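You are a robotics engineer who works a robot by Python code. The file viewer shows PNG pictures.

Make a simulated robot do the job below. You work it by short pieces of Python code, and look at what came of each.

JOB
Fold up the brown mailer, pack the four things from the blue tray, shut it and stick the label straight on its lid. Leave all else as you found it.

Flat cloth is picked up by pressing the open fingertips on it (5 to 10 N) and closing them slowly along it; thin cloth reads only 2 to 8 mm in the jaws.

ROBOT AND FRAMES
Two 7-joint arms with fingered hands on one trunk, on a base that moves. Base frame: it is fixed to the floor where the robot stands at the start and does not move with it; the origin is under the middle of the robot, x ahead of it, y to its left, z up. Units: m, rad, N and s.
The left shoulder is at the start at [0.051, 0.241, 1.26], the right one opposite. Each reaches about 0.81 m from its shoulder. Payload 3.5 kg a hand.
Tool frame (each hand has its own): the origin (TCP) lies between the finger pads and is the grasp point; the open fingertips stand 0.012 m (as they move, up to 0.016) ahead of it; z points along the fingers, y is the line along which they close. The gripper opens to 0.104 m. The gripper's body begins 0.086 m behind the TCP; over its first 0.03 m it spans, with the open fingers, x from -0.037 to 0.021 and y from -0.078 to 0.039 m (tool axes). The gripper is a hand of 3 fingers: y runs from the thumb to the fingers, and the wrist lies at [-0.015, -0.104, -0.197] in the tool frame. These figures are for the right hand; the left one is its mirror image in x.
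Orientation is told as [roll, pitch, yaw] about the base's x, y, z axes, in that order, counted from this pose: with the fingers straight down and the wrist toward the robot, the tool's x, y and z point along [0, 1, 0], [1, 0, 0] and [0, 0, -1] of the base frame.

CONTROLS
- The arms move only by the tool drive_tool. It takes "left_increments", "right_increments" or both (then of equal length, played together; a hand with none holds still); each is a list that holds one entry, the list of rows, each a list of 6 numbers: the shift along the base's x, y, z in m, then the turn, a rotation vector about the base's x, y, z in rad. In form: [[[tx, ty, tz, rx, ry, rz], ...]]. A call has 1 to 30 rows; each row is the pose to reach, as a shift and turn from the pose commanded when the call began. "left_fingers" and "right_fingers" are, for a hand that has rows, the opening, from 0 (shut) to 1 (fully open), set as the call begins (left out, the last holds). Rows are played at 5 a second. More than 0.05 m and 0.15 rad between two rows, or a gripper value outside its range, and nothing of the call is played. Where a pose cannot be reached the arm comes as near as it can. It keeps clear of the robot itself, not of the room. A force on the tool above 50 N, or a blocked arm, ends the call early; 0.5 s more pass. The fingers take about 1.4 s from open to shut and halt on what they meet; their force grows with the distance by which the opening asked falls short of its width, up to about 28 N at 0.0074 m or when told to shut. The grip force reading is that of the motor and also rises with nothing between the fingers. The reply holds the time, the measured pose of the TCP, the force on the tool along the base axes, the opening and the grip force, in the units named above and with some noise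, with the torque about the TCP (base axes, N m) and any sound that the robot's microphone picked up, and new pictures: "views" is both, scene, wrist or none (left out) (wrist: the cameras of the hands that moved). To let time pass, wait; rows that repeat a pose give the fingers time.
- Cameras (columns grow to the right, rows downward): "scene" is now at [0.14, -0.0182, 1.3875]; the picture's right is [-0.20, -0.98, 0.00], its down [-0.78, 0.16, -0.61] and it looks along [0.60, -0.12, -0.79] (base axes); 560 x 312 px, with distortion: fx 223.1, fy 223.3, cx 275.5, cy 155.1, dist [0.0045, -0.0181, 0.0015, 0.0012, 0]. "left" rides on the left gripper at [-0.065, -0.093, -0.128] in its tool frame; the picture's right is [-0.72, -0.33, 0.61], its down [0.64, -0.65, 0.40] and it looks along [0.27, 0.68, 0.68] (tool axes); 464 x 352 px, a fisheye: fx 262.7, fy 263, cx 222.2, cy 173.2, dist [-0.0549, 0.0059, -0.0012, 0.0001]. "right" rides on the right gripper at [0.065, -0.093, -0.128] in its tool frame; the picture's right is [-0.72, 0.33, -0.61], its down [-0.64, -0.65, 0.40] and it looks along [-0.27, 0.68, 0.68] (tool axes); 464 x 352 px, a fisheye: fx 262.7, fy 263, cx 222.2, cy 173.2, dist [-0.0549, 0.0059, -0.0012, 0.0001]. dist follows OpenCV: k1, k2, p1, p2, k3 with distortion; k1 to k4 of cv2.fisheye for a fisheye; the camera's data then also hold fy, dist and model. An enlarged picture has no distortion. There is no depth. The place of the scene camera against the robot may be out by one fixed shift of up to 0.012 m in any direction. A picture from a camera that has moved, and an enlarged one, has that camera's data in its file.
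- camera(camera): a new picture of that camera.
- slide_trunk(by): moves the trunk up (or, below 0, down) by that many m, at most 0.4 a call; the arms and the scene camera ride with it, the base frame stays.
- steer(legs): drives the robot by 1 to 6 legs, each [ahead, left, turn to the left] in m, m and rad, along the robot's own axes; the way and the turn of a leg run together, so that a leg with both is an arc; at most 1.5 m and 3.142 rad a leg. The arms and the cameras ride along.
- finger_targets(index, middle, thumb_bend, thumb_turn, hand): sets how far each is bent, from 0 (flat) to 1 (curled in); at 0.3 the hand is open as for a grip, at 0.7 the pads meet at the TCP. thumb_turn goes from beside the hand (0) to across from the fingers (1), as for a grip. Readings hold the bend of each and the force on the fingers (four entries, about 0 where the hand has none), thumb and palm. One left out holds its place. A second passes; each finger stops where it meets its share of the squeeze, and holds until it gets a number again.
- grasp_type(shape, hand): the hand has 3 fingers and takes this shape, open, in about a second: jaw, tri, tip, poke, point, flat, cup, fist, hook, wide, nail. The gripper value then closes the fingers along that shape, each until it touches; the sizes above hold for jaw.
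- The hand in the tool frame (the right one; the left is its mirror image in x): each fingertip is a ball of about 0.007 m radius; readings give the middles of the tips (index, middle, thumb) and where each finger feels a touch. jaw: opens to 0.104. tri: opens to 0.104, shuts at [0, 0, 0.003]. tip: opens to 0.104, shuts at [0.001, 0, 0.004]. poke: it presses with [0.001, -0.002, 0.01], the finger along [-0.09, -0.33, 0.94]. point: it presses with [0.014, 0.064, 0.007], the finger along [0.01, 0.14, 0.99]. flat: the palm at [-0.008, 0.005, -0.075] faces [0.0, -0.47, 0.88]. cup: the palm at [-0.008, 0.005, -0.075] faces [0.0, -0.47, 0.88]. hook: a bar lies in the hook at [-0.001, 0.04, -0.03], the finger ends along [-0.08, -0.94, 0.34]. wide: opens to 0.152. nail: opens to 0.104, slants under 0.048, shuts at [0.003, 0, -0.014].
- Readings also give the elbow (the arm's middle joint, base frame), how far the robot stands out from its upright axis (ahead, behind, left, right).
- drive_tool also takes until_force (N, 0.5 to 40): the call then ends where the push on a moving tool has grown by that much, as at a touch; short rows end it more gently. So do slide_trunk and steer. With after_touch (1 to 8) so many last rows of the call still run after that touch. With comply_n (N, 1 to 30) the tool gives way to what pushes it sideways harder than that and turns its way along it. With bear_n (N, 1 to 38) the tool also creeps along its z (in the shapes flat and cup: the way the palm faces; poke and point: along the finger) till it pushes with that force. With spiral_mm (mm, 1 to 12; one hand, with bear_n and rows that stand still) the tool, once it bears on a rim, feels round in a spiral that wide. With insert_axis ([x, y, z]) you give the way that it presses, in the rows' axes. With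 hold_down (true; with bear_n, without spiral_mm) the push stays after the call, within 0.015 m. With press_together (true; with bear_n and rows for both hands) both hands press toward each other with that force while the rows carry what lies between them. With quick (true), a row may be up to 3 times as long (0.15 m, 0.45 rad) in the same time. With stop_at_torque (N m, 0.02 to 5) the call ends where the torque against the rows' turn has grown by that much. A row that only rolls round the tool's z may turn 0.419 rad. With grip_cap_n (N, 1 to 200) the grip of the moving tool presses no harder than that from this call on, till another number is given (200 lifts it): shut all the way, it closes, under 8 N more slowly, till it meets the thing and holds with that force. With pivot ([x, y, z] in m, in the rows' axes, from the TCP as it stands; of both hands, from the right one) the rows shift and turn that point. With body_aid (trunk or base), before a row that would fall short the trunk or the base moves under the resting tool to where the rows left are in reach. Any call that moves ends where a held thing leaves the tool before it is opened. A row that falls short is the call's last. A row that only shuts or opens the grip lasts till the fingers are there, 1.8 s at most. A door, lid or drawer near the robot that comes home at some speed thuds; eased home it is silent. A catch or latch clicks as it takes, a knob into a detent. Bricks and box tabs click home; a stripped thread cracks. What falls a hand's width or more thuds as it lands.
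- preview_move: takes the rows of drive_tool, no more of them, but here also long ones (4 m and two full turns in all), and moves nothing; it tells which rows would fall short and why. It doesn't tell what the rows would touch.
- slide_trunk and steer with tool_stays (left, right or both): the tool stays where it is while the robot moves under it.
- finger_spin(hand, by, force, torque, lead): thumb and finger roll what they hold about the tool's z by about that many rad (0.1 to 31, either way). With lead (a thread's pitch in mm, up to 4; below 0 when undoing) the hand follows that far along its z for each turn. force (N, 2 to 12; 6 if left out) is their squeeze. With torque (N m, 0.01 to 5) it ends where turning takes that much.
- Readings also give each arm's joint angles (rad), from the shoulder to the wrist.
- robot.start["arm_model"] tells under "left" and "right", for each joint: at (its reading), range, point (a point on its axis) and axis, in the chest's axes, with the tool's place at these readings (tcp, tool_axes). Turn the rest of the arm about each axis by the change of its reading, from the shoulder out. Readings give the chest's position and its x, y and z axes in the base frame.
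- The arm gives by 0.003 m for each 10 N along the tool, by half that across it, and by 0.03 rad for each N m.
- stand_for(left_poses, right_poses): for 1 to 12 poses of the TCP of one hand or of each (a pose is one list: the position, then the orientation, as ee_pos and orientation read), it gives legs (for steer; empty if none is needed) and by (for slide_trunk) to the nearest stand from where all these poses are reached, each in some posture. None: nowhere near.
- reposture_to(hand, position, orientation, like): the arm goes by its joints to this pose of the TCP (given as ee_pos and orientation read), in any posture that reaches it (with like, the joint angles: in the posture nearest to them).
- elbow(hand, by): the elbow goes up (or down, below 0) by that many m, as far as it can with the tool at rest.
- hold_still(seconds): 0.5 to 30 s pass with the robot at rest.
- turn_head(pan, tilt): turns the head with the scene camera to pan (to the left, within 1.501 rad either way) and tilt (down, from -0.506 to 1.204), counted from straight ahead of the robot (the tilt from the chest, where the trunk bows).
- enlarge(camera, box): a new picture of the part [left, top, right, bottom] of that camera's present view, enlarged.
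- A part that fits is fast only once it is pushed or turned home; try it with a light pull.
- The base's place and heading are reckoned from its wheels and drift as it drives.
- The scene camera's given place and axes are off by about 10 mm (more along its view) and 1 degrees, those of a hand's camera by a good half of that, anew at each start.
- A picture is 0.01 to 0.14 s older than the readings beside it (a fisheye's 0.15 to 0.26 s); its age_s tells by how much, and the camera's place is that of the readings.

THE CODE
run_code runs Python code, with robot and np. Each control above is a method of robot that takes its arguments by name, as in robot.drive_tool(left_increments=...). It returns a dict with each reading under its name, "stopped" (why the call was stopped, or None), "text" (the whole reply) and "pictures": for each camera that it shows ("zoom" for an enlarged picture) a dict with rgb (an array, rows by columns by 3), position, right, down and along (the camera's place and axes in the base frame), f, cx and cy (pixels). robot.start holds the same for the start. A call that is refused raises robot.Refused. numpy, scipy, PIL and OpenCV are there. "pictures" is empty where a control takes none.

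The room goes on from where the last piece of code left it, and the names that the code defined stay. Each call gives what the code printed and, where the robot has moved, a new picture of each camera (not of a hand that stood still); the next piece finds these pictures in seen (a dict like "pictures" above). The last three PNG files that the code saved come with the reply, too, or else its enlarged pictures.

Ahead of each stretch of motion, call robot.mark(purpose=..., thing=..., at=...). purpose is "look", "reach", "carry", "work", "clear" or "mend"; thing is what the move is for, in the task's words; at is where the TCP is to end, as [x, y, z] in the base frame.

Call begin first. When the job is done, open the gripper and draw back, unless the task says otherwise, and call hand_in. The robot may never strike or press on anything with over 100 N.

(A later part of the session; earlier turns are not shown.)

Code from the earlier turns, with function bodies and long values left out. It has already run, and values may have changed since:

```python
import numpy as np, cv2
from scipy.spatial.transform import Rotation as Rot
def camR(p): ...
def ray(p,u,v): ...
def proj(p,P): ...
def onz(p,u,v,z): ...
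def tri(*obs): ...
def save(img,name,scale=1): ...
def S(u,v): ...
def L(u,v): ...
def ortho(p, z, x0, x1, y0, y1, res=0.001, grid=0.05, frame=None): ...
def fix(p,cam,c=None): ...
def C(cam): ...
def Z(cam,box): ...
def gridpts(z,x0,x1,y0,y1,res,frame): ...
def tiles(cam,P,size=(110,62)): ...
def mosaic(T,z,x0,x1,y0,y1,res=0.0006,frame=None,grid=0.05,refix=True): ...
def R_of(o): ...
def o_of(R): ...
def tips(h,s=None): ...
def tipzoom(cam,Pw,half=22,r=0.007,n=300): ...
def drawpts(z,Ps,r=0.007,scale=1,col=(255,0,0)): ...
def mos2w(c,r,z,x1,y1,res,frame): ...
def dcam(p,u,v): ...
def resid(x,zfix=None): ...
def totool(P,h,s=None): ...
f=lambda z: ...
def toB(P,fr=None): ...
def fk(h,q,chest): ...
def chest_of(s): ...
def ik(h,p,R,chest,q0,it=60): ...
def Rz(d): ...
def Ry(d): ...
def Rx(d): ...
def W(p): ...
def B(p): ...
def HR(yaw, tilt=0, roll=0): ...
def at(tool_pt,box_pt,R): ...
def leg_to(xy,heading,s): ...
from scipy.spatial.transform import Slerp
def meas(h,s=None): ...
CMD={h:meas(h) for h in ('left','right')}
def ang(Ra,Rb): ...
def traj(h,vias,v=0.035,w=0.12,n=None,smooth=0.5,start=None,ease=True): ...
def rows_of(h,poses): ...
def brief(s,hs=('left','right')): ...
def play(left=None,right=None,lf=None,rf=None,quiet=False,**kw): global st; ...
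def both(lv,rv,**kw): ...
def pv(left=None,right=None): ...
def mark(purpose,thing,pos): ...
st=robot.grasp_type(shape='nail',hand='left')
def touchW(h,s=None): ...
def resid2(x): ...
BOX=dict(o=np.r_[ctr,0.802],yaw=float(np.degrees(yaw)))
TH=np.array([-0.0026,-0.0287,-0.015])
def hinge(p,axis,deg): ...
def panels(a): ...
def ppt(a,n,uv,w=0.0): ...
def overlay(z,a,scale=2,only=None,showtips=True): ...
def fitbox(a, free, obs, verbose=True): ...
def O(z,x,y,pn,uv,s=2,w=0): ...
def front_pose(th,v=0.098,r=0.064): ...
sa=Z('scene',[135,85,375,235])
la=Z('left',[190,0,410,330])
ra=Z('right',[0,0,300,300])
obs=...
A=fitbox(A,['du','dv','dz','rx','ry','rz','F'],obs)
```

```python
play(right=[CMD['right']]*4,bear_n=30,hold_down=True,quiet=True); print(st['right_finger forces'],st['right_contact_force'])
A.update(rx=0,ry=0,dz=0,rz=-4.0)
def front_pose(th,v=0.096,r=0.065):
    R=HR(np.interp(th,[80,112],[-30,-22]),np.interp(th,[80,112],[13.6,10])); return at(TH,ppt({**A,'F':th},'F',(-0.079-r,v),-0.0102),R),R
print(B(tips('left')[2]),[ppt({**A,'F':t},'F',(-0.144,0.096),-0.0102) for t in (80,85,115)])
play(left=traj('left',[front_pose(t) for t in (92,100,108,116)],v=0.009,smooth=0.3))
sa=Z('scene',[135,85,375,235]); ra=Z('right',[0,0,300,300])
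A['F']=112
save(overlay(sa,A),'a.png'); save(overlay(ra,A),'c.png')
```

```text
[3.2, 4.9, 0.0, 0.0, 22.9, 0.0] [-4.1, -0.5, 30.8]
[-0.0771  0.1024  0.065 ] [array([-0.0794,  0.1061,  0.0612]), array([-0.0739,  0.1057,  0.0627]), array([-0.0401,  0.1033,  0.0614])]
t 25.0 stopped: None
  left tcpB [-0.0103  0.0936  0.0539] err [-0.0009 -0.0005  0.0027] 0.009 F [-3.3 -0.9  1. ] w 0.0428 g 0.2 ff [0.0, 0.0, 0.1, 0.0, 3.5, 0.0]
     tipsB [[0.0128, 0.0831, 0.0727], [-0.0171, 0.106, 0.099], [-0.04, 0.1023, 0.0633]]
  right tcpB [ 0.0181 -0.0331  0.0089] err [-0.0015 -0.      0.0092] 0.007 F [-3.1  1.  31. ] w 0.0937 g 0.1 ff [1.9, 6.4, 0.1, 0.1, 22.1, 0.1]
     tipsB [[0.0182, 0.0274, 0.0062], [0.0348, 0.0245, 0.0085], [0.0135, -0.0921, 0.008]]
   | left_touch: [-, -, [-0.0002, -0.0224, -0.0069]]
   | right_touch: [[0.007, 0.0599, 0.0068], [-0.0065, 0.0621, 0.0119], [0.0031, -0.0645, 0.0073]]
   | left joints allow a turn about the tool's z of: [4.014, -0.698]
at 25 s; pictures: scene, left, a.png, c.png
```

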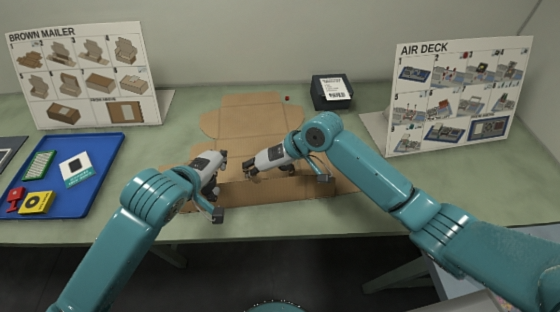

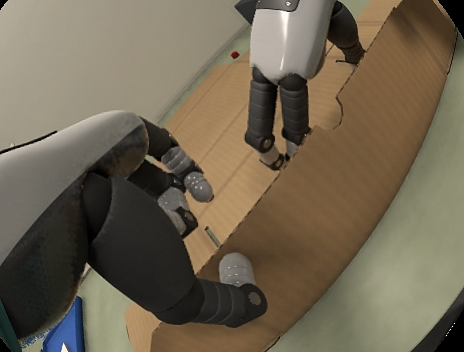

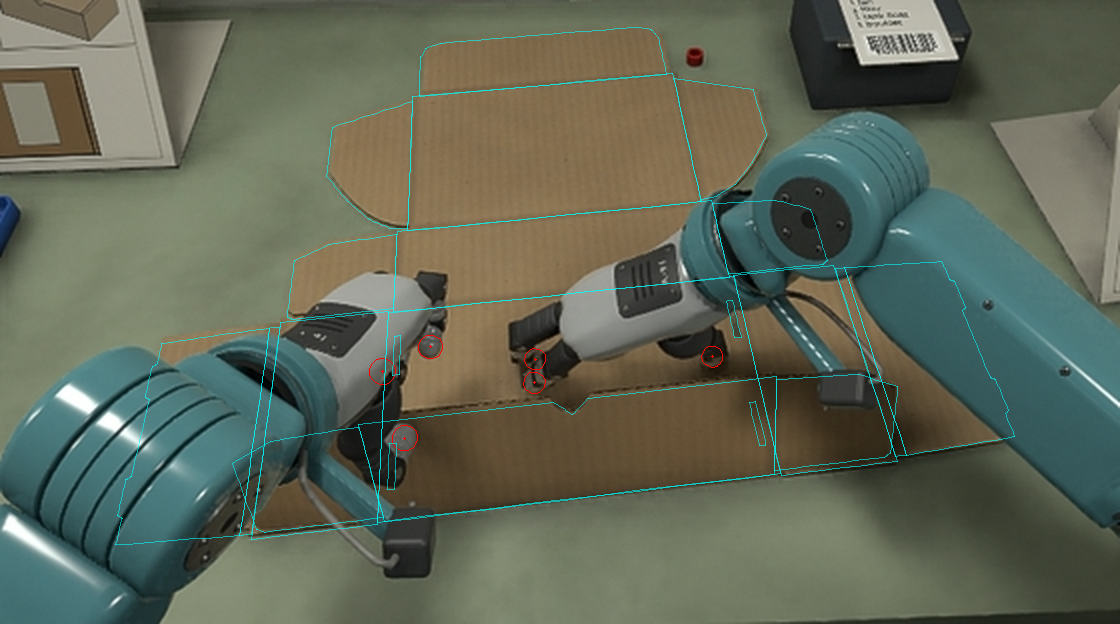

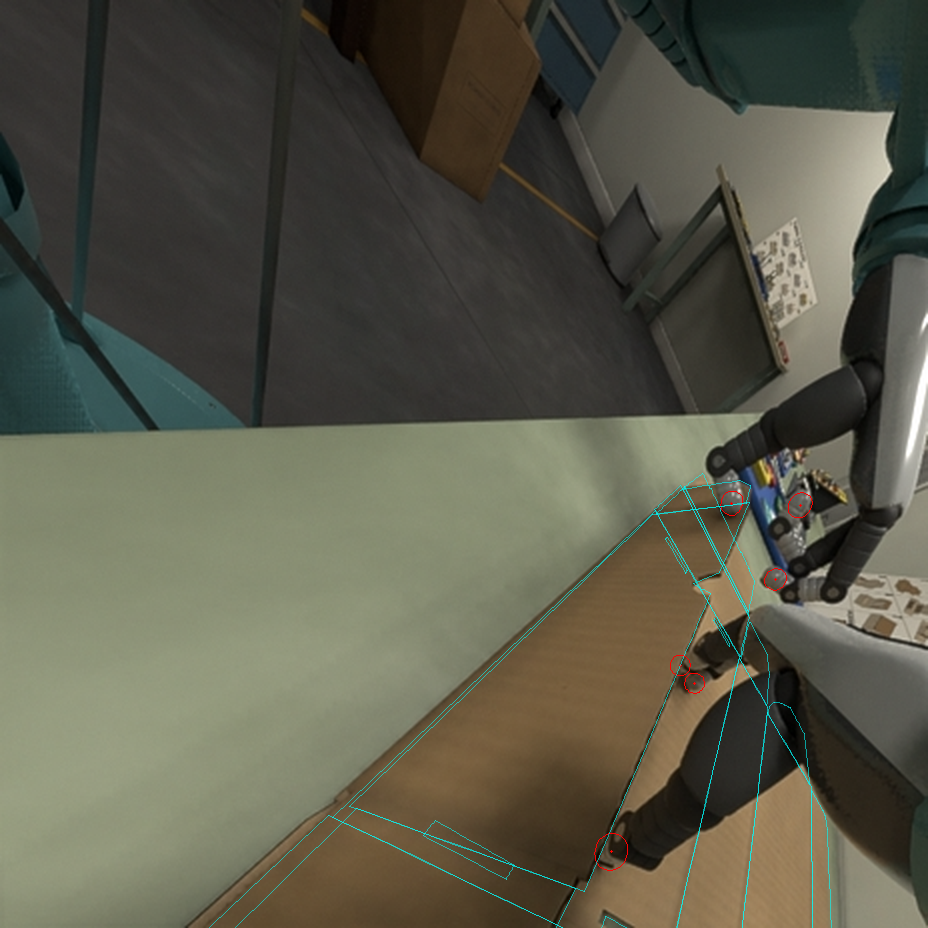

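```python
p,R=CMD['left']
mark('clear','brown mailer front wall',p+Rz(BOX['yaw'])@[-0.032,0.003,0.004])
play(left=traj('left',[(p+Rz(BOX['yaw'])@[-0.032,0.003,0.004],R)],v=0.011))
sa=Z('scene',[135,85,375,235]); ra=Z('right',[0,0,300,300])
A['F']=90
save(overlay(sa,A),'a.png'); save(overlay(ra,A),'c.png')
```

```text
t 26.7 stopped: None
  left tcpB [-0.0434  0.0983  0.0564] err [-0.002   0.0012  0.0012] 0.006 F [-0.8 -1.6  0. ] w 0.0428 g 0.0 ff [0.0, 0.0, 0.1, 0.1, 1.4, 0.0]
     tipsB [[-0.0202, 0.0878, 0.0751], [-0.0502, 0.1105, 0.1016], [-0.0732, 0.1069, 0.0659]]
  right tcpB [ 0.0197 -0.0331  0.0091] err [ 0.0002 -0.      0.0094] 0.009 F [-3.4  2.3 29.9] w 0.0935 g 0.1 ff [2.8, 4.5, 0.1, 0.0, 22.9, 0.0]
     tipsB [[0.0193, 0.0281, 0.0058], [0.0365, 0.0245, 0.0086], [0.015, -0.0921, 0.0084]]
   | left_touch: [-, -, [-0.0005, -0.0238, -0.0115]]
   | right_touch: [[0.0087, 0.0612, 0.0067], [-0.0068, 0.0626, 0.0106], [0.0035, -0.0656, 0.0064]]
   | left joints allow a turn about the tool's z of: [4.363, -0.698]
at 27 s; pictures: scene, left, a.png, c.png
```

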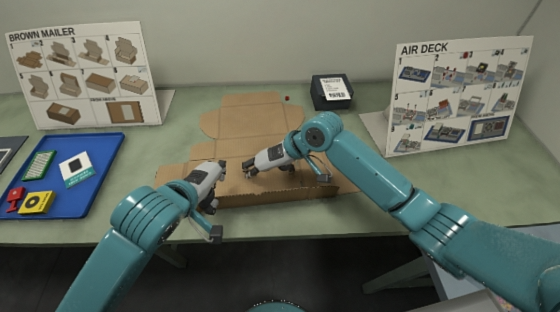

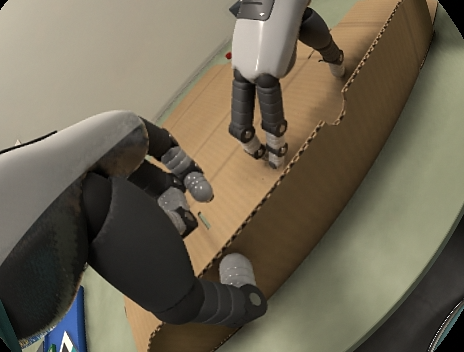

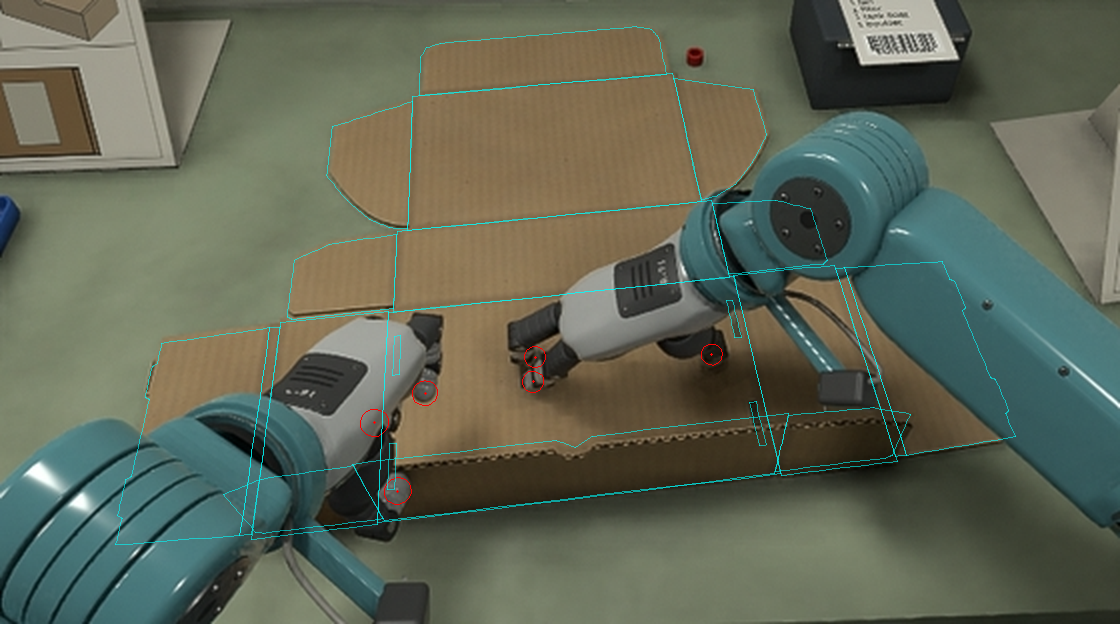

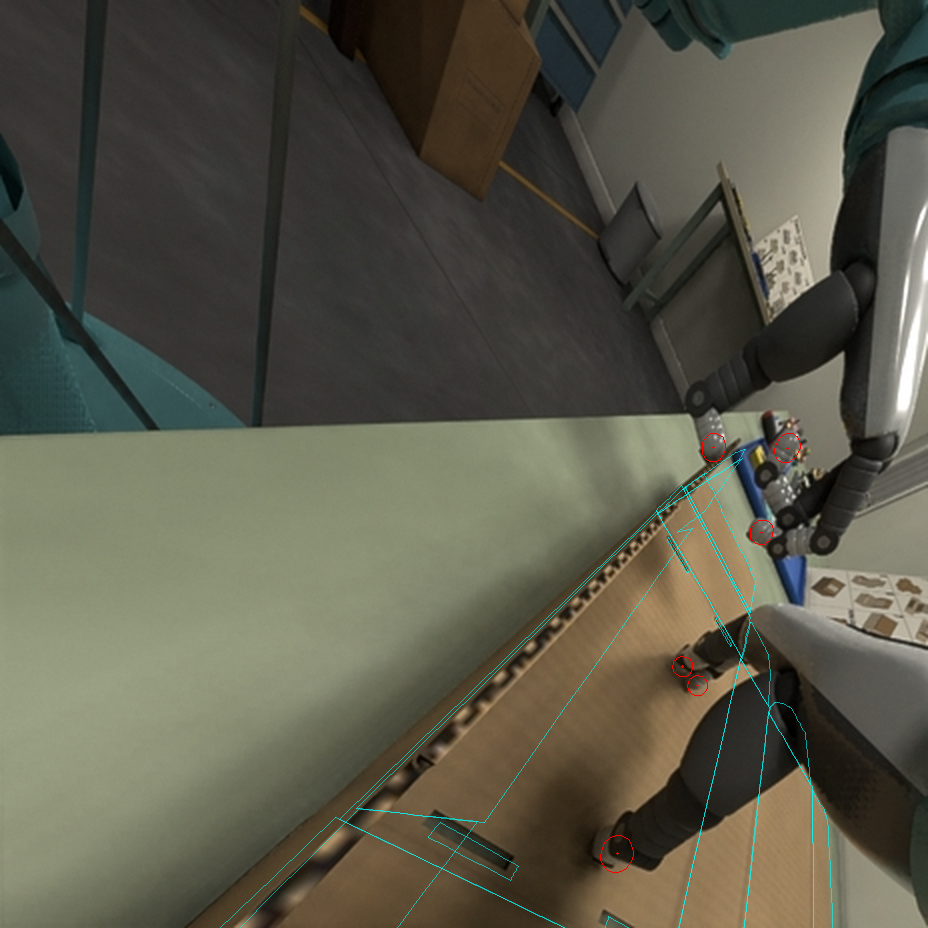

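```python
def front_pose(th,v=0.098,r=0.065):
    R=HR(-22,np.interp(th,[80,140],[10,5])); return at(TH,ppt({**A,'F':th},'F',(-0.079-r,v),-0.0102),R),R
mark('work','brown mailer front wall',front_pose(139)[0])
play(left=traj('left',[front_pose(t) for t in (95,105,115,125,132,139)],v=0.012,smooth=0.3))
sa=Z('scene',[135,85,375,235]); ra=Z('right',[0,0,300,300])
A['F']=136
save(overlay(sa,A),'a.png'); save(overlay(ra,A),'c.png')
```

```text
t 28.7 stopped: None
  left tcpB [0.0087 0.0959 0.0374] err [-0.0038  0.0011  0.0017] 0.008 F [-6.6  0.2  5.3] w 0.0418 g 0.1 ff [0.0, 0.0, 0.0, 0.0, 8.0, 0.0]
     tipsB [[0.0332, 0.0849, 0.0539], [0.0053, 0.1067, 0.0833], [-0.0203, 0.1042, 0.0494]]
  right tcpB [ 0.0198 -0.0331  0.0092] err [ 0.0003 -0.0001  0.0095] 0.009 F [-2.8  2.4 29.7] w 0.0939 g 0.1 ff [2.4, 4.9, 0.0, 0.0, 22.2, 0.0]
     tipsB [[0.0201, 0.0271, 0.0058], [0.0366, 0.0244, 0.0088], [0.0151, -0.0921, 0.0083]]
   | left_touch: [-, -, [0.0011, -0.0245, -0.0063]]
   | right_touch: [[0.0073, 0.0601, 0.007], [-0.0067, 0.0623, 0.0119], [0.0032, -0.0662, 0.0071]]
   | left joints allow a turn about the tool's z of: [3.665, -0.873]
at 29 s; pictures: scene, left, a.png, c.png
```

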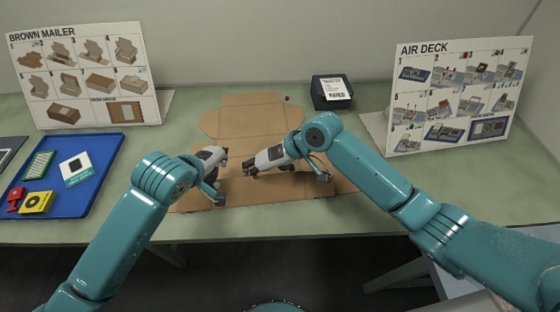

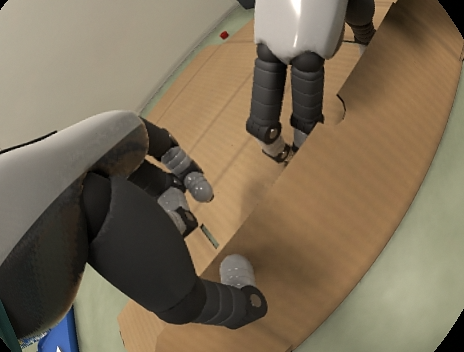

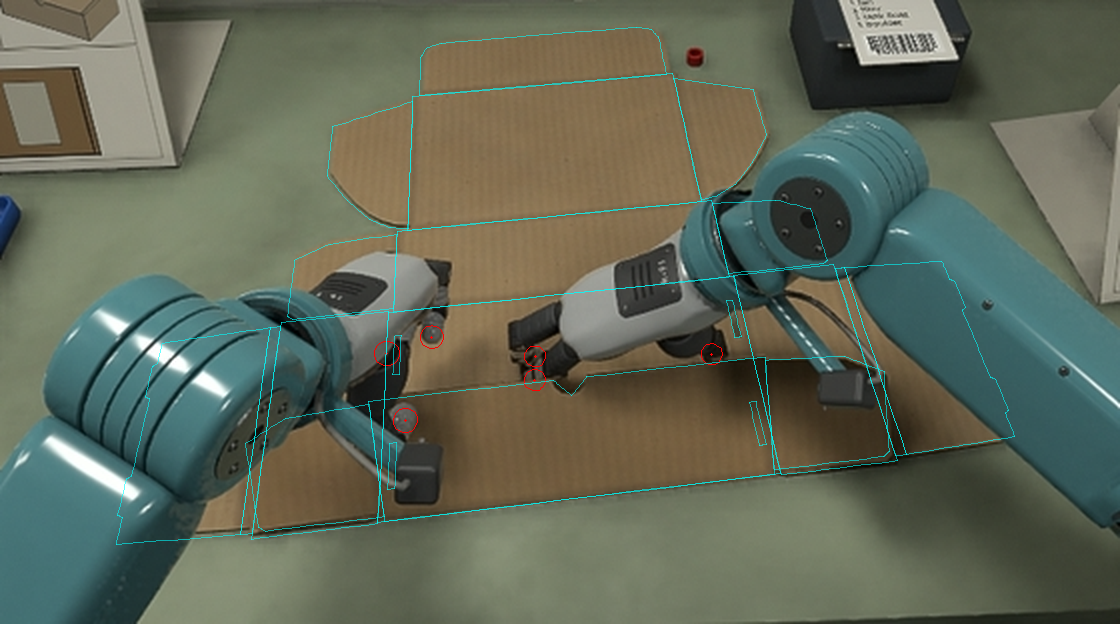

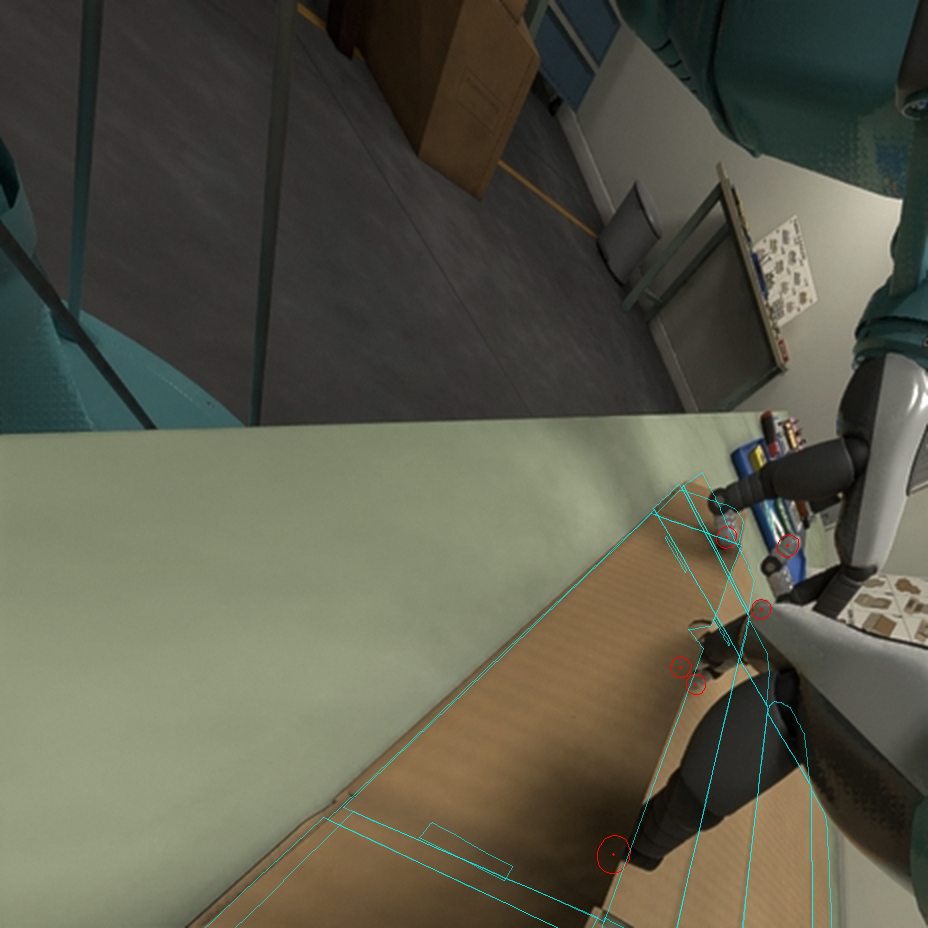

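```python
vs=[front_pose(t) for t in (125,112,100,88)]
p,R=vs[-1]; vs.append((p+Rz(BOX['yaw'])@[-0.008,0.004,0.012],R)); vs.append((p+Rz(BOX['yaw'])@[-0.005,0.03,0.05],HR(-30,10)))
mark('clear','brown mailer front wall',vs[-1][0])
play(left=traj('left',vs,v=0.022,smooth=0.3))
sa=Z('scene',[135,85,375,235]); ra=Z('right',[0,0,300,300])
A['F']=87
save(overlay(sa,A),'a.png'); save(overlay(ra,A),'c.png')
```

```text
t 31.5 stopped: None
  left tcpB [-0.0453  0.1296  0.1024] err [ 0.0006  0.0013 -0.0008] 0.008 F [-0.2 -0.4  1. ] w 0.042 g 0.1 ff [0.0, 0.0, 0.0, 0.0, 0.0, 0.0]
     tipsB [[-0.0239, 0.1159, 0.1211], [-0.0505, 0.1424, 0.1476], [-0.073, 0.1443, 0.1124]]
  right tcpB [ 0.02   -0.0331  0.0093] err [ 0.0005 -0.0001  0.0096] 0.009 F [-2.9  2.2 30.6] w 0.094 g 0.1 ff [2.1, 6.2, 0.0, 0.0, 22.2, 0.0]
     tipsB [[0.0203, 0.0271, 0.0059], [0.0369, 0.0245, 0.0089], [0.0154, -0.0921, 0.0084]]
   | right_touch: [[0.008, 0.06, 0.007], [-0.0065, 0.0619, 0.0106], [0.0035, -0.0666, 0.0072]]
   | left joints allow a turn about the tool's z of: [4.189, -1.222]
at 32 s; pictures: scene, left, a.png, c.png
```

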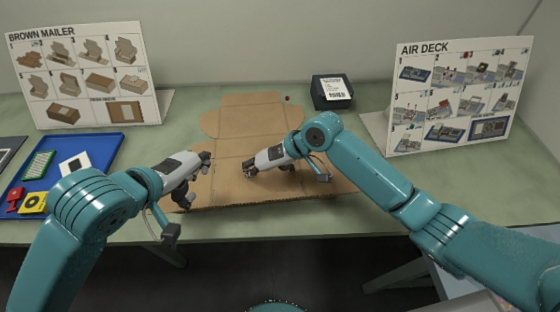

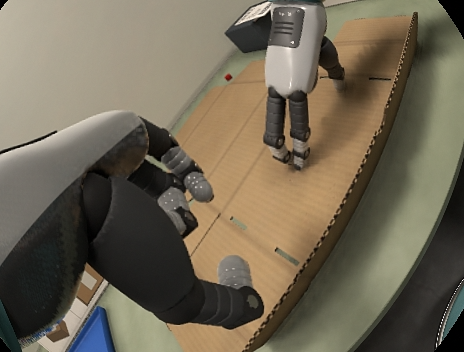

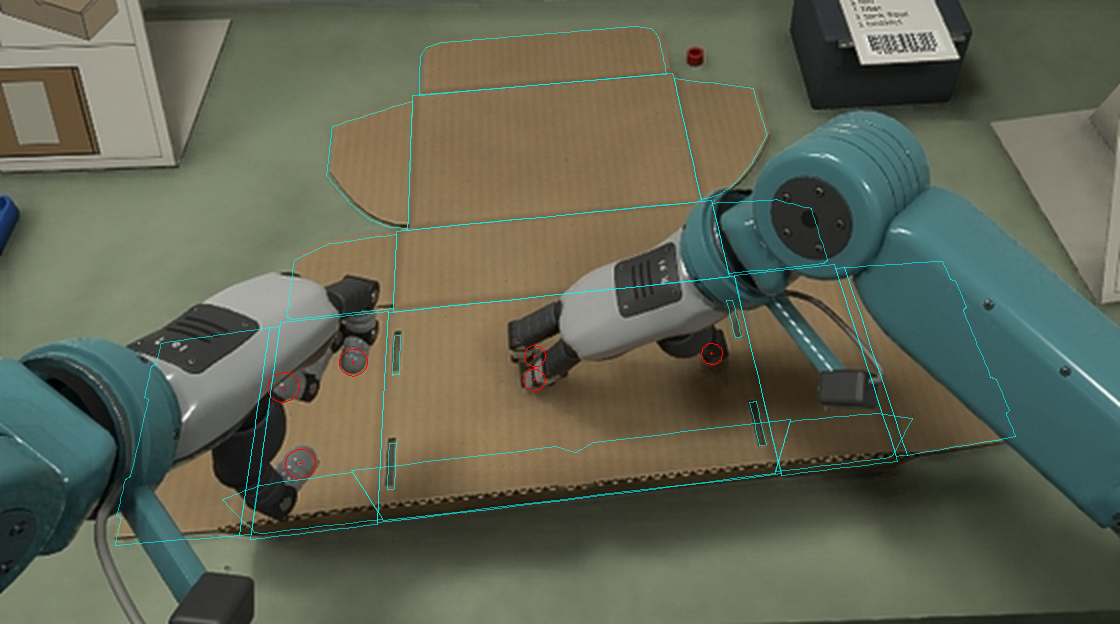

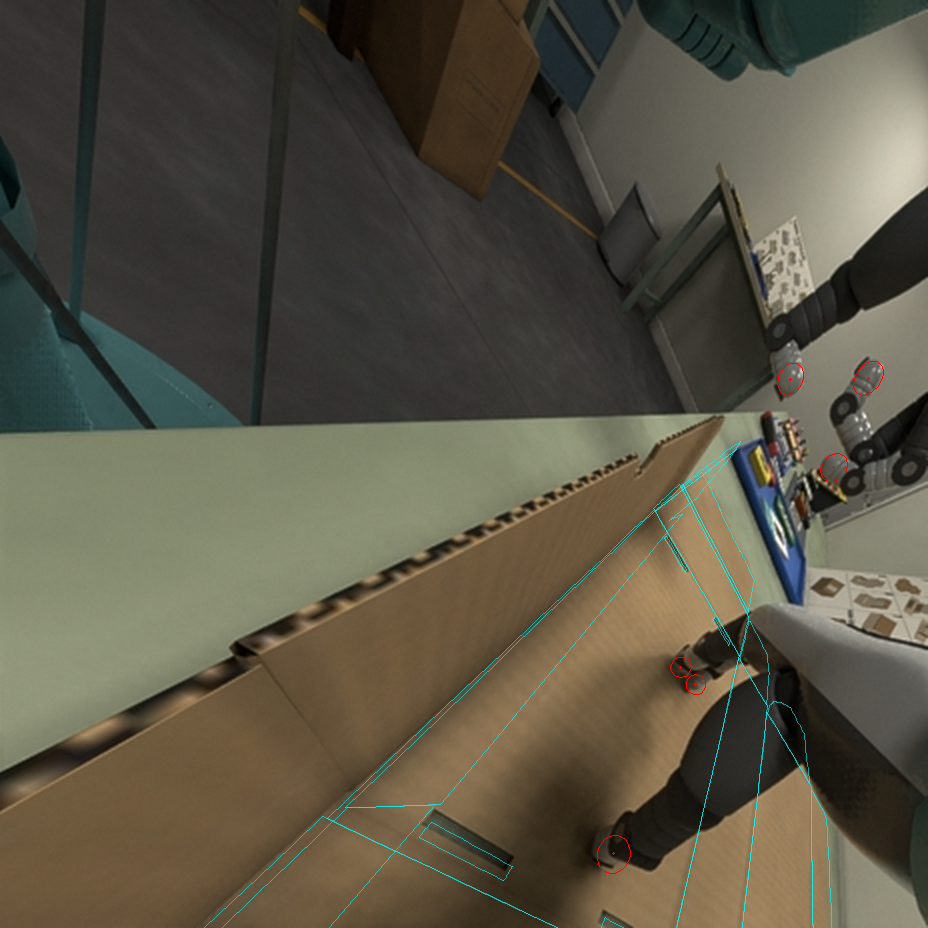

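```python
obs=[O(ra,240,652,'F',(-.154,-.1205),w=-0.001),O(ra,640,478,'F',(-.1436,0)),O(sa,419,95,'L',(.3085,.1125)),O(sa,672,77,'L',(.3085,-.1125)),O(sa,329,172,'Wl',(.2217,.178)),O(ra,470,840,'base',(-.042,-.1168)),O(sa,766,130,'Wr',(.2217,-.178)),O(sa,397,352,'base',(.042,.1168)),O(sa,391,463,'base',(-.042,.1168))]
A=fitbox(A,['du','dv','rz','F'],obs)
sb=Z('scene',[215,175,315,225]); lb=Z('left',[230,0,440,352])
save(overlay(sb,A),'a.png'); save(overlay(lb,A),'b.png'); print(A)
```

```text
{'du': 0.0138, 'dv': 0.0048, 'rz': -4.6265, 'F': 69.2578} res mm [0.7 0.6 3.5 4.2 1.  2.4 4.7 1.2 1.3]
{'F': 69.2578, 'du': 0.0138, 'dv': 0.0048, 'dz': 0, 'rx': 0, 'ry': 0, 'rz': -4.6265, 'B': 0, 'Ol': 0}
at 34 s; pictures: a.png, b.png
```

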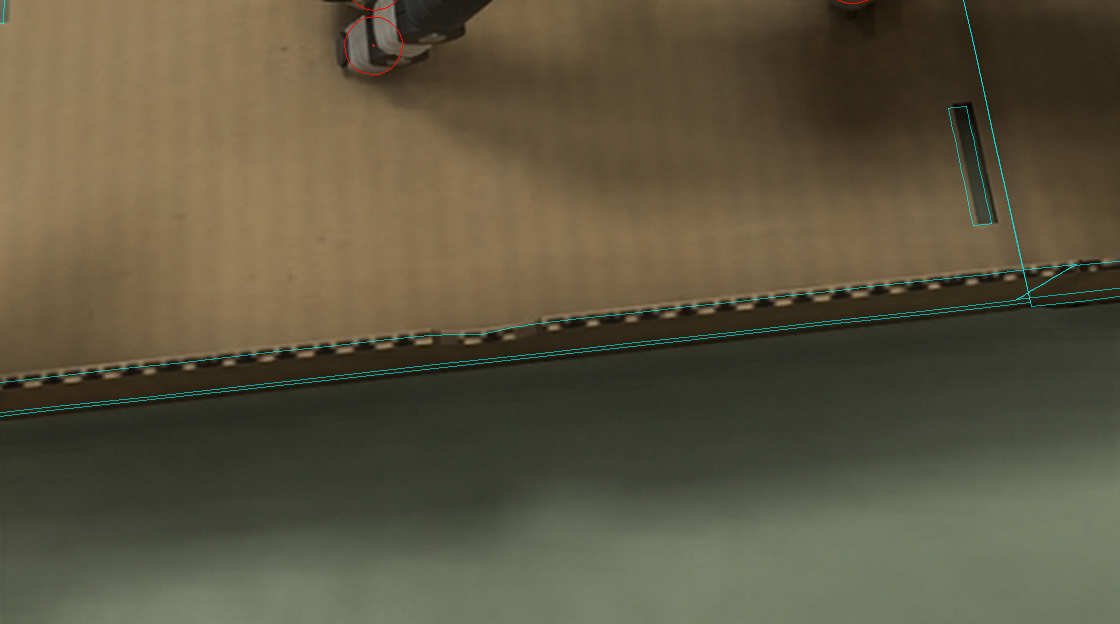

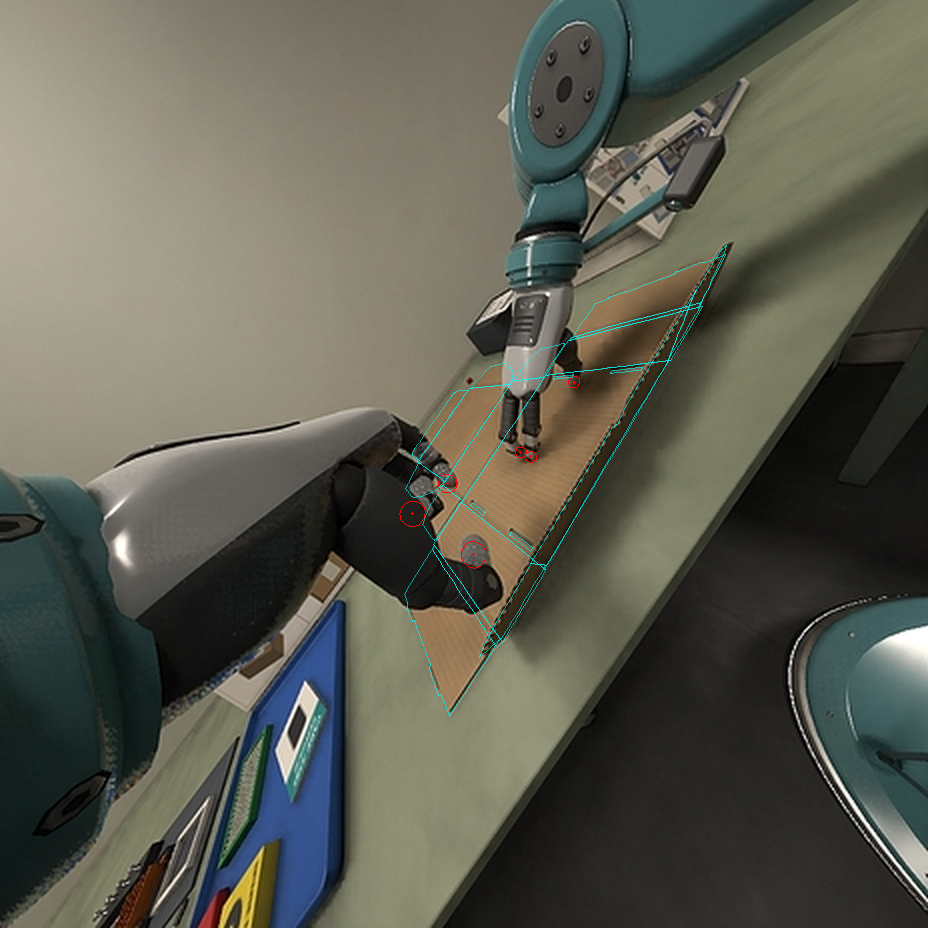

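```python
# re-base the box frame on the blank as it lies now
def rebase():
    global A,BOX
    BOX=dict(o=W((A.get('du',0),A.get('dv',0),0)),yaw=BOX['yaw']+A.get('rz',0)); A.update(du=0,dv=0,rz=0)
A.update(du=0.0135,dv=0.0045,rz=-4.3); rebase(); print(BOX)
def PU(psi,e,rho,s=1):
    # left hand (s=1) pointing right; psi: toward the back, e: downward, rho: 0 palm up, 90 fingers behind
    ps,e_,r=np.radians([psi,e,rho]); z=np.array([np.sin(ps)*np.cos(e_),-s*np.cos(ps)*np.cos(e_),-np.sin(e_)])
    b=np.array([np.cos(ps),s*np.sin(ps),0]); dn=np.cross(z,b); dn*=-np.sign(dn[2])
    y=np.cos(r)*dn+np.sin(r)*b; return Rz(BOX['yaw'])@np.array([np.cross(y,z),y,z]).T
def chk(h,poses,q=None,every=1):
    q=np.array(st[h+'_joint angles']) if q is None else q; ch=chest_of(st)
    for i,(p,R) in enumerate(poses):
        q,e,pts=ik(h,p,R,ch,q,120); cam=p+R@np.array([-0.065 if h=='left' else 0.065,-0.093,-0.128])
        if i%every==0 or i==len(poses)-1 or e>0.002: print(i,'%.4f'%e,q.round(2),'elb',B(pts[3]).round(2),'wr',B(pts[5]).round(3),'cam',B(cam).round(3))
    return q
IX=np.array([-0.0056,0.0573,0.0021]); MD=np.array([0.0107,0.0588,0.004])
print(st['left_joint angles'], B(chest_of(st)[0]))
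for psi in (10,25):
    R0_=PU(psi,5,0)
    ps=traj('left',[(at(IX,(0.13,0.23,0.03),R0_),R0_)],v=0.05,w=0.3)+[(at(IX,(0.13,0.203,0.005),R0_),R0_),(at(IX,(0.14,0.12,0.006),R0_),R0_)]
    for th,rho in ((45,25),(90,55),(130,65)):
        R_=PU(psi*(1-th/130),5,rho); ps.append((at(IX,ppt({'B':th},'B',(0.142,0.115),-0.01),R_),R_))
    chk('left',ps); print()
```

```text
{'o': array([ 0.7006, -0.0487,  0.802 ]), 'yaw': 20.14677095465549}
[0.353, 0.438, -0.611, 2.328, 0.29, -1.41, 0.353] [-0.4347  0.0066  0.4092]
0 0.0000 [ 0.38  0.4  -0.55  2.27  0.36 -1.46  0.41] elb [-0.35  0.36  0.14] wr [-0.166  0.2    0.283] cam [-0.178  0.112  0.223]
1 0.0000 [ 0.43  0.34 -0.44  2.14  0.47 -1.55  0.53] elb [-0.33  0.34  0.14] wr [-0.127  0.218  0.288] cam [-0.131  0.123  0.242]
2 0.0000 [ 0.49  0.28 -0.33  1.99  0.55 -1.62  0.65] elb [-0.31  0.33  0.14] wr [-0.088  0.241  0.289] cam [-0.081  0.14   0.256]
3 0.0000 [ 0.55  0.22 -0.23  1.82  0.61 -1.68  0.76] elb [-0.29  0.32  0.15] wr [-0.051  0.266  0.286] cam [-0.031  0.164  0.264]
4 0.0000 [ 0.62  0.18 -0.14  1.64  0.65 -1.73  0.88] elb [-0.27  0.31  0.16] wr [-0.017  0.293  0.278] cam [0.018 0.193 0.265]
5 0.0000 [ 0.7   0.15 -0.05  1.45  0.68 -1.76  1.  ] elb [-0.25  0.3   0.17] wr [0.013 0.321 0.267] cam [0.062 0.228 0.258]
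6 0.0000 [ 0.78  0.13  0.04  1.24  0.7  -1.76  1.12] elb [-0.23  0.3   0.19] wr [0.037 0.349 0.252] cam [0.102 0.264 0.246]
7 0.0000 [ 0.87  0.12  0.13  1.02  0.71 -1.75  1.25] elb [-0.21  0.31  0.21] wr [0.057 0.375 0.235] cam [0.134 0.302 0.227]
8 0.0001 [ 0.97  0.14  0.21  0.77  0.72 -1.71  1.38] elb [-0.19  0.31  0.23] wr [0.072 0.398 0.217] cam [0.159 0.338 0.204]
9 0.0001 [ 1.04  0.15  0.24  0.61  0.73 -1.67  1.43] elb [-0.18  0.32  0.25] wr [0.077 0.408 0.209] cam [0.168 0.355 0.191]
10 0.0001 [ 1.02  0.11  0.23  0.57  0.71 -1.59  1.41] elb [-0.19  0.31  0.24] wr [0.077 0.381 0.184] cam [0.168 0.328 0.166]
11 0.0000 [ 0.99 -0.04  0.19  0.65  0.67 -1.51  1.53] elb [-0.19  0.26  0.23] wr [0.088 0.298 0.185] cam [0.178 0.245 0.167]
12 0.0000 [ 0.67 -0.09  0.16  1.25  0.72 -1.51  1.32] elb [-0.25  0.24  0.16] wr [0.022 0.29  0.192] cam [0.107 0.229 0.209]
13 0.0001 [ 0.35 -0.09  0.18  1.59  0.93 -1.34  0.83] elb [-0.34  0.23  0.12] wr [-0.067  0.299  0.155] cam [-0.008  0.228  0.207]
14 0.0001 [ 0.2  -0.08  0.2   1.65  1.09 -1.31  0.55] elb [-0.38  0.23  0.11] wr [-0.11   0.309  0.119] cam [-0.066  0.234  0.181]

0 0.0000 [ 0.37  0.41 -0.54  2.27  0.35 -1.44  0.42] elb [-0.35  0.36  0.14] wr [-0.168  0.201  0.281] cam [-0.178  0.113  0.223]
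1 0.0000 [ 0.4   0.34 -0.42  2.16  0.45 -1.51  0.55] elb [-0.34  0.34  0.14] wr [-0.133  0.222  0.283] cam [-0.133  0.124  0.241]
2 0.0000 [ 0.43  0.27 -0.3   2.03  0.52 -1.56  0.69] elb [-0.32  0.33  0.14] wr [-0.099  0.245  0.282] cam [-0.086  0.143  0.254]
3 0.0000 [ 0.48  0.21 -0.19  1.89  0.58 -1.62  0.82] elb [-0.31  0.32  0.14] wr [-0.068  0.27   0.277] cam [-0.038  0.169  0.261]
4 0.0000 [ 0.53  0.16 -0.09  1.74  0.61 -1.66  0.97] elb [-0.29  0.3   0.14] wr [-0.041  0.296  0.268] cam [0.007 0.2   0.262]
5 0.0000 [ 0.59  0.12  0.01  1.59  0.63 -1.68  1.12] elb [-0.28  0.3   0.15] wr [-0.018  0.321  0.257] cam [0.047 0.236 0.256]
6 0.0000 [ 0.65  0.08  0.11  1.44  0.64 -1.7   1.27] elb [-0.26  0.29  0.16] wr [0.001 0.344 0.243] cam [0.081 0.274 0.244]
7 0.0000 [ 0.71  0.06  0.21  1.3   0.65 -1.7   1.44] elb [-0.25  0.28  0.17] wr [0.017 0.365 0.229] cam [0.108 0.311 0.225]
8 0.0000 [ 0.77  0.04  0.3   1.16  0.65 -1.68  1.62] elb [-0.23  0.28  0.18] wr [0.028 0.382 0.215] cam [0.128 0.345 0.203]
9 0.0000 [ 0.8   0.03  0.35  1.09  0.65 -1.66  1.72] elb [-0.23  0.28  0.19] wr [0.033 0.388 0.209] cam [0.135 0.361 0.191]
10 0.0000 [ 0.77 -0.01  0.33  1.06  0.63 -1.59  1.7 ] elb [-0.23  0.27  0.18] wr [0.033 0.361 0.184] cam [0.135 0.334 0.166]
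11 0.0000 [ 0.76 -0.16  0.26  1.09  0.54 -1.49  1.79] elb [-0.23  0.22  0.18] wr [0.043 0.278 0.185] cam [0.145 0.251 0.167]
12 0.0000 [ 0.56 -0.16  0.17  1.42  0.6  -1.43  1.45] elb [-0.28  0.22  0.15] wr [-0.006  0.27   0.192] cam [0.088 0.223 0.209]
13 0.0001 [ 0.29 -0.11  0.14  1.66  0.88 -1.26  0.89] elb [-0.35  0.23  0.12] wr [-0.081  0.286  0.155] cam [-0.016  0.22   0.207]
14 0.0002 [ 0.19 -0.04  0.16  1.65  1.12 -1.27  0.57] elb [-0.38  0.24  0.11] wr [-0.11   0.309  0.119] cam [-0.066  0.234  0.181]
at 34 s; pictures: none, as the robot has not moved
```

```python
b3=Z('left',[255,95,325,175]); b4=Z('left',[262,135,312,175])
save(drawpts(b3,tips('right'),scale=2),'a.png'); save(drawpts(b4,tips('right'),scale=2),'b.png')
```

```text
at 36 s; pictures: a.png, b.png
```

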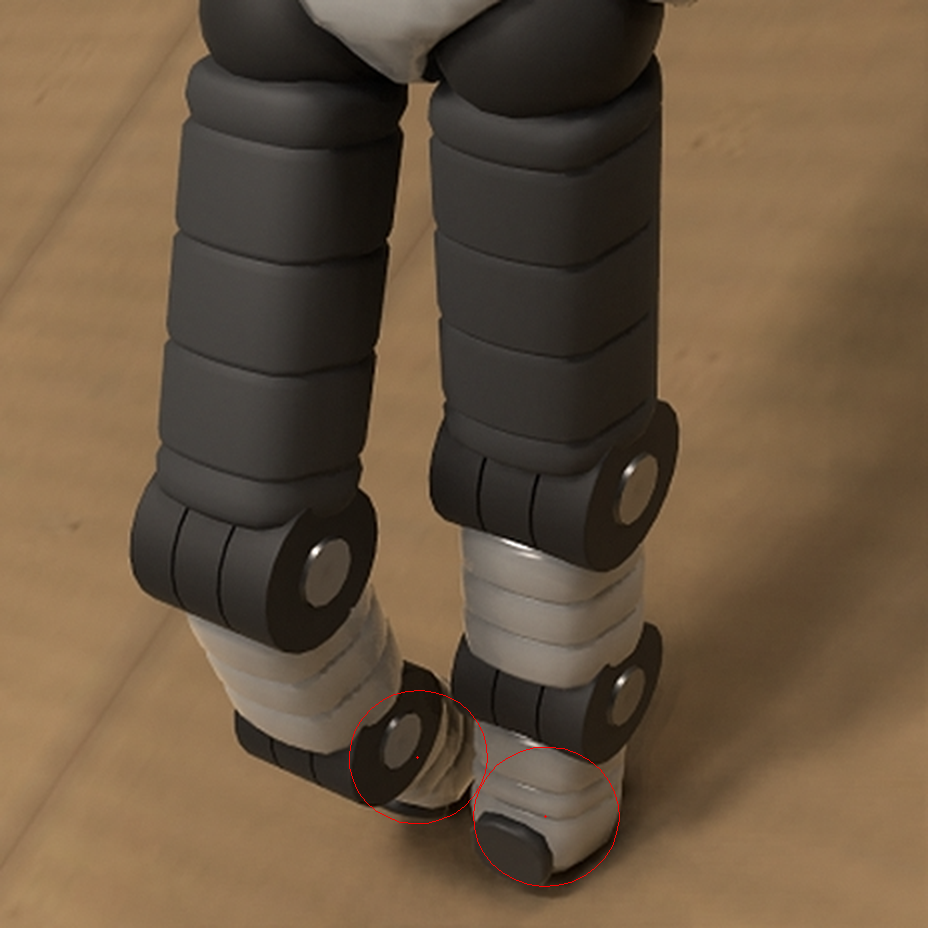

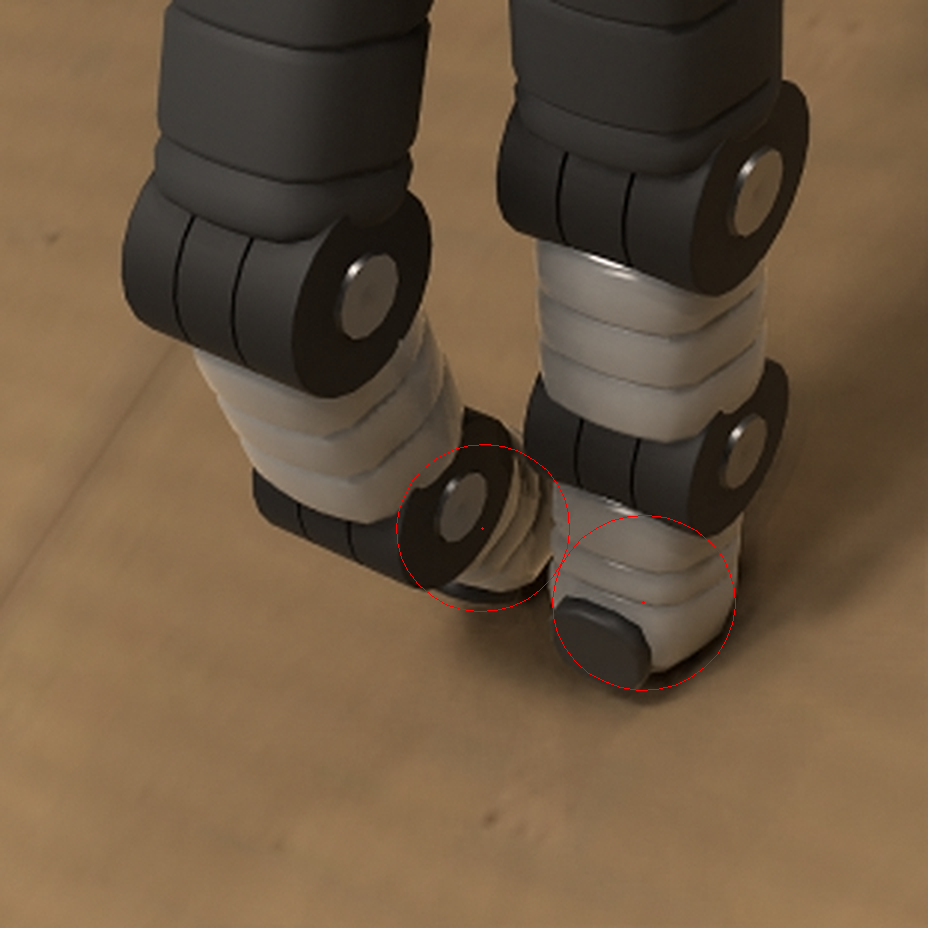

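```python
R0_=PU(10,35,8); goal=(at(MD,(0.118,0.212,0.013),R0_),R0_)
mid=(W((0.06,0.19,0.115)),Slerp([0,1],Rot.from_matrix([CMD['left'][1],R0_]))(0.65).as_matrix())
pl=traj('left',[mid,goal],v=0.03,w=0.135,smooth=1.5)
for p,R in pl[::2]: print(B(p+np.array([IX,MD,[0,-0.059,0.002]])@R.T).round(3).tolist())
chk('left',pl,every=4); pv(left=pl)
```

```text
[[-0.012, 0.096, 0.111], [-0.004, 0.11, 0.108], [-0.116, 0.145, 0.092]]
[[0.016, 0.12, 0.109], [0.021, 0.136, 0.104], [-0.097, 0.145, 0.099]]
[[0.041, 0.145, 0.105], [0.042, 0.16, 0.099], [-0.075, 0.145, 0.108]]
[[0.063, 0.169, 0.1], [0.06, 0.183, 0.092], [-0.049, 0.146, 0.119]]
[[0.082, 0.192, 0.094], [0.075, 0.204, 0.086], [-0.02, 0.148, 0.129]]
[[0.098, 0.21, 0.085], [0.087, 0.219, 0.076], [0.011, 0.151, 0.136]]
[[0.111, 0.218, 0.068], [0.098, 0.224, 0.06], [0.045, 0.149, 0.135]]
[[0.122, 0.219, 0.045], [0.107, 0.222, 0.039], [0.08, 0.146, 0.126]]
[[0.131, 0.216, 0.023], [0.116, 0.214, 0.018], [0.115, 0.146, 0.114]]
0 0.0000 [ 0.36  0.42 -0.59  2.3   0.3  -1.44  0.39] elb [-0.35  0.36  0.14] wr [-0.179  0.194  0.281] cam [-0.19   0.109  0.217]
4 0.0000 [ 0.46  0.26 -0.41  2.11  0.33 -1.63  0.66] elb [-0.32  0.32  0.14] wr [-0.116  0.211  0.298] cam [-0.101  0.116  0.252]
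8 0.0000 [ 0.6   0.13 -0.24  1.85  0.31 -1.79  0.92] elb [-0.27  0.29  0.15] wr [-0.049  0.238  0.311] cam [-0.004  0.147  0.277]
12 0.0000 [ 0.74  0.02 -0.09  1.52  0.25 -1.83  1.21] elb [-0.23  0.27  0.18] wr [0.016 0.263 0.303] cam [0.087 0.191 0.272]
16 0.0000 [ 0.9  -0.06  0.07  1.09  0.2  -1.74  1.54] elb [-0.2   0.25  0.21] wr [0.072 0.277 0.266] cam [0.161 0.231 0.227]
17 0.0000 [ 0.92 -0.07  0.1   1.03  0.2  -1.71  1.59] elb [-0.2   0.25  0.22] wr [0.079 0.279 0.26 ] cam [0.168 0.237 0.22 ]
PREVIEW 18 rows: every row is in reach
left fingertips at the last pose, as now bent (base frame): [[0.746, 0.191, 0.852], [0.729, 0.193, 0.895], [0.755, 0.16, 0.899]]
at 38 s; pictures: scene
```

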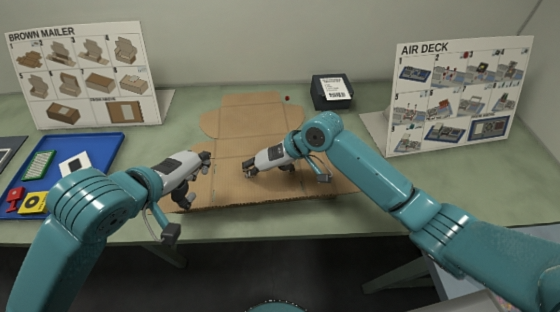

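```python
mark('reach','brown mailer back wall',goal[0])
st=robot.grasp_type(shape='jaw',hand='left')
play(left=pl)
def fz(cam,Pb,half):
    return tipzoom(cam,W(Pb),half)
la=fz('left',(0.125,0.2,0.005),45); sa=fz('scene',(0.125,0.2,0.005),16)
save(overlay(la,A),'a.png'); save(overlay(sa,A),'b.png')
```

```text
t 43.1 stopped: None
  left tcpB [0.1246 0.1813 0.064 ] err [-0.0012 -0.0007 -0.0002] 0.005 F [ 0.  -0.9 -0.3] w 0.1032 g 0.0 ff [0.1, 0.1, 0.0, 0.1, 0.0, 0.1]
     tipsB [[0.1332, 0.2124, 0.0165], [0.1165, 0.2108, 0.013], [0.1222, 0.144, 0.1119]]
  right tcpB [ 0.0094 -0.0372  0.0094] err [ 0.0005 -0.0002  0.0097] 0.009 F [-3.8 -0.2 31. ] w 0.094 g 0.1 ff [1.6, 7.2, 0.0, 0.1, 21.8, 0.1]
     tipsB [[0.0055, 0.0242, 0.0067], [0.0218, 0.0214, 0.0091], [0.0091, -0.0964, 0.0085]]
   | right_touch: [[0.007, 0.0605, 0.0074], [-0.0069, 0.0619, 0.0122], [0.0031, -0.0662, 0.0069]]
   | left joints allow a turn about the tool's z of: [2.269, -0.349]
at 43 s; pictures: scene, left, a.png, b.png
```

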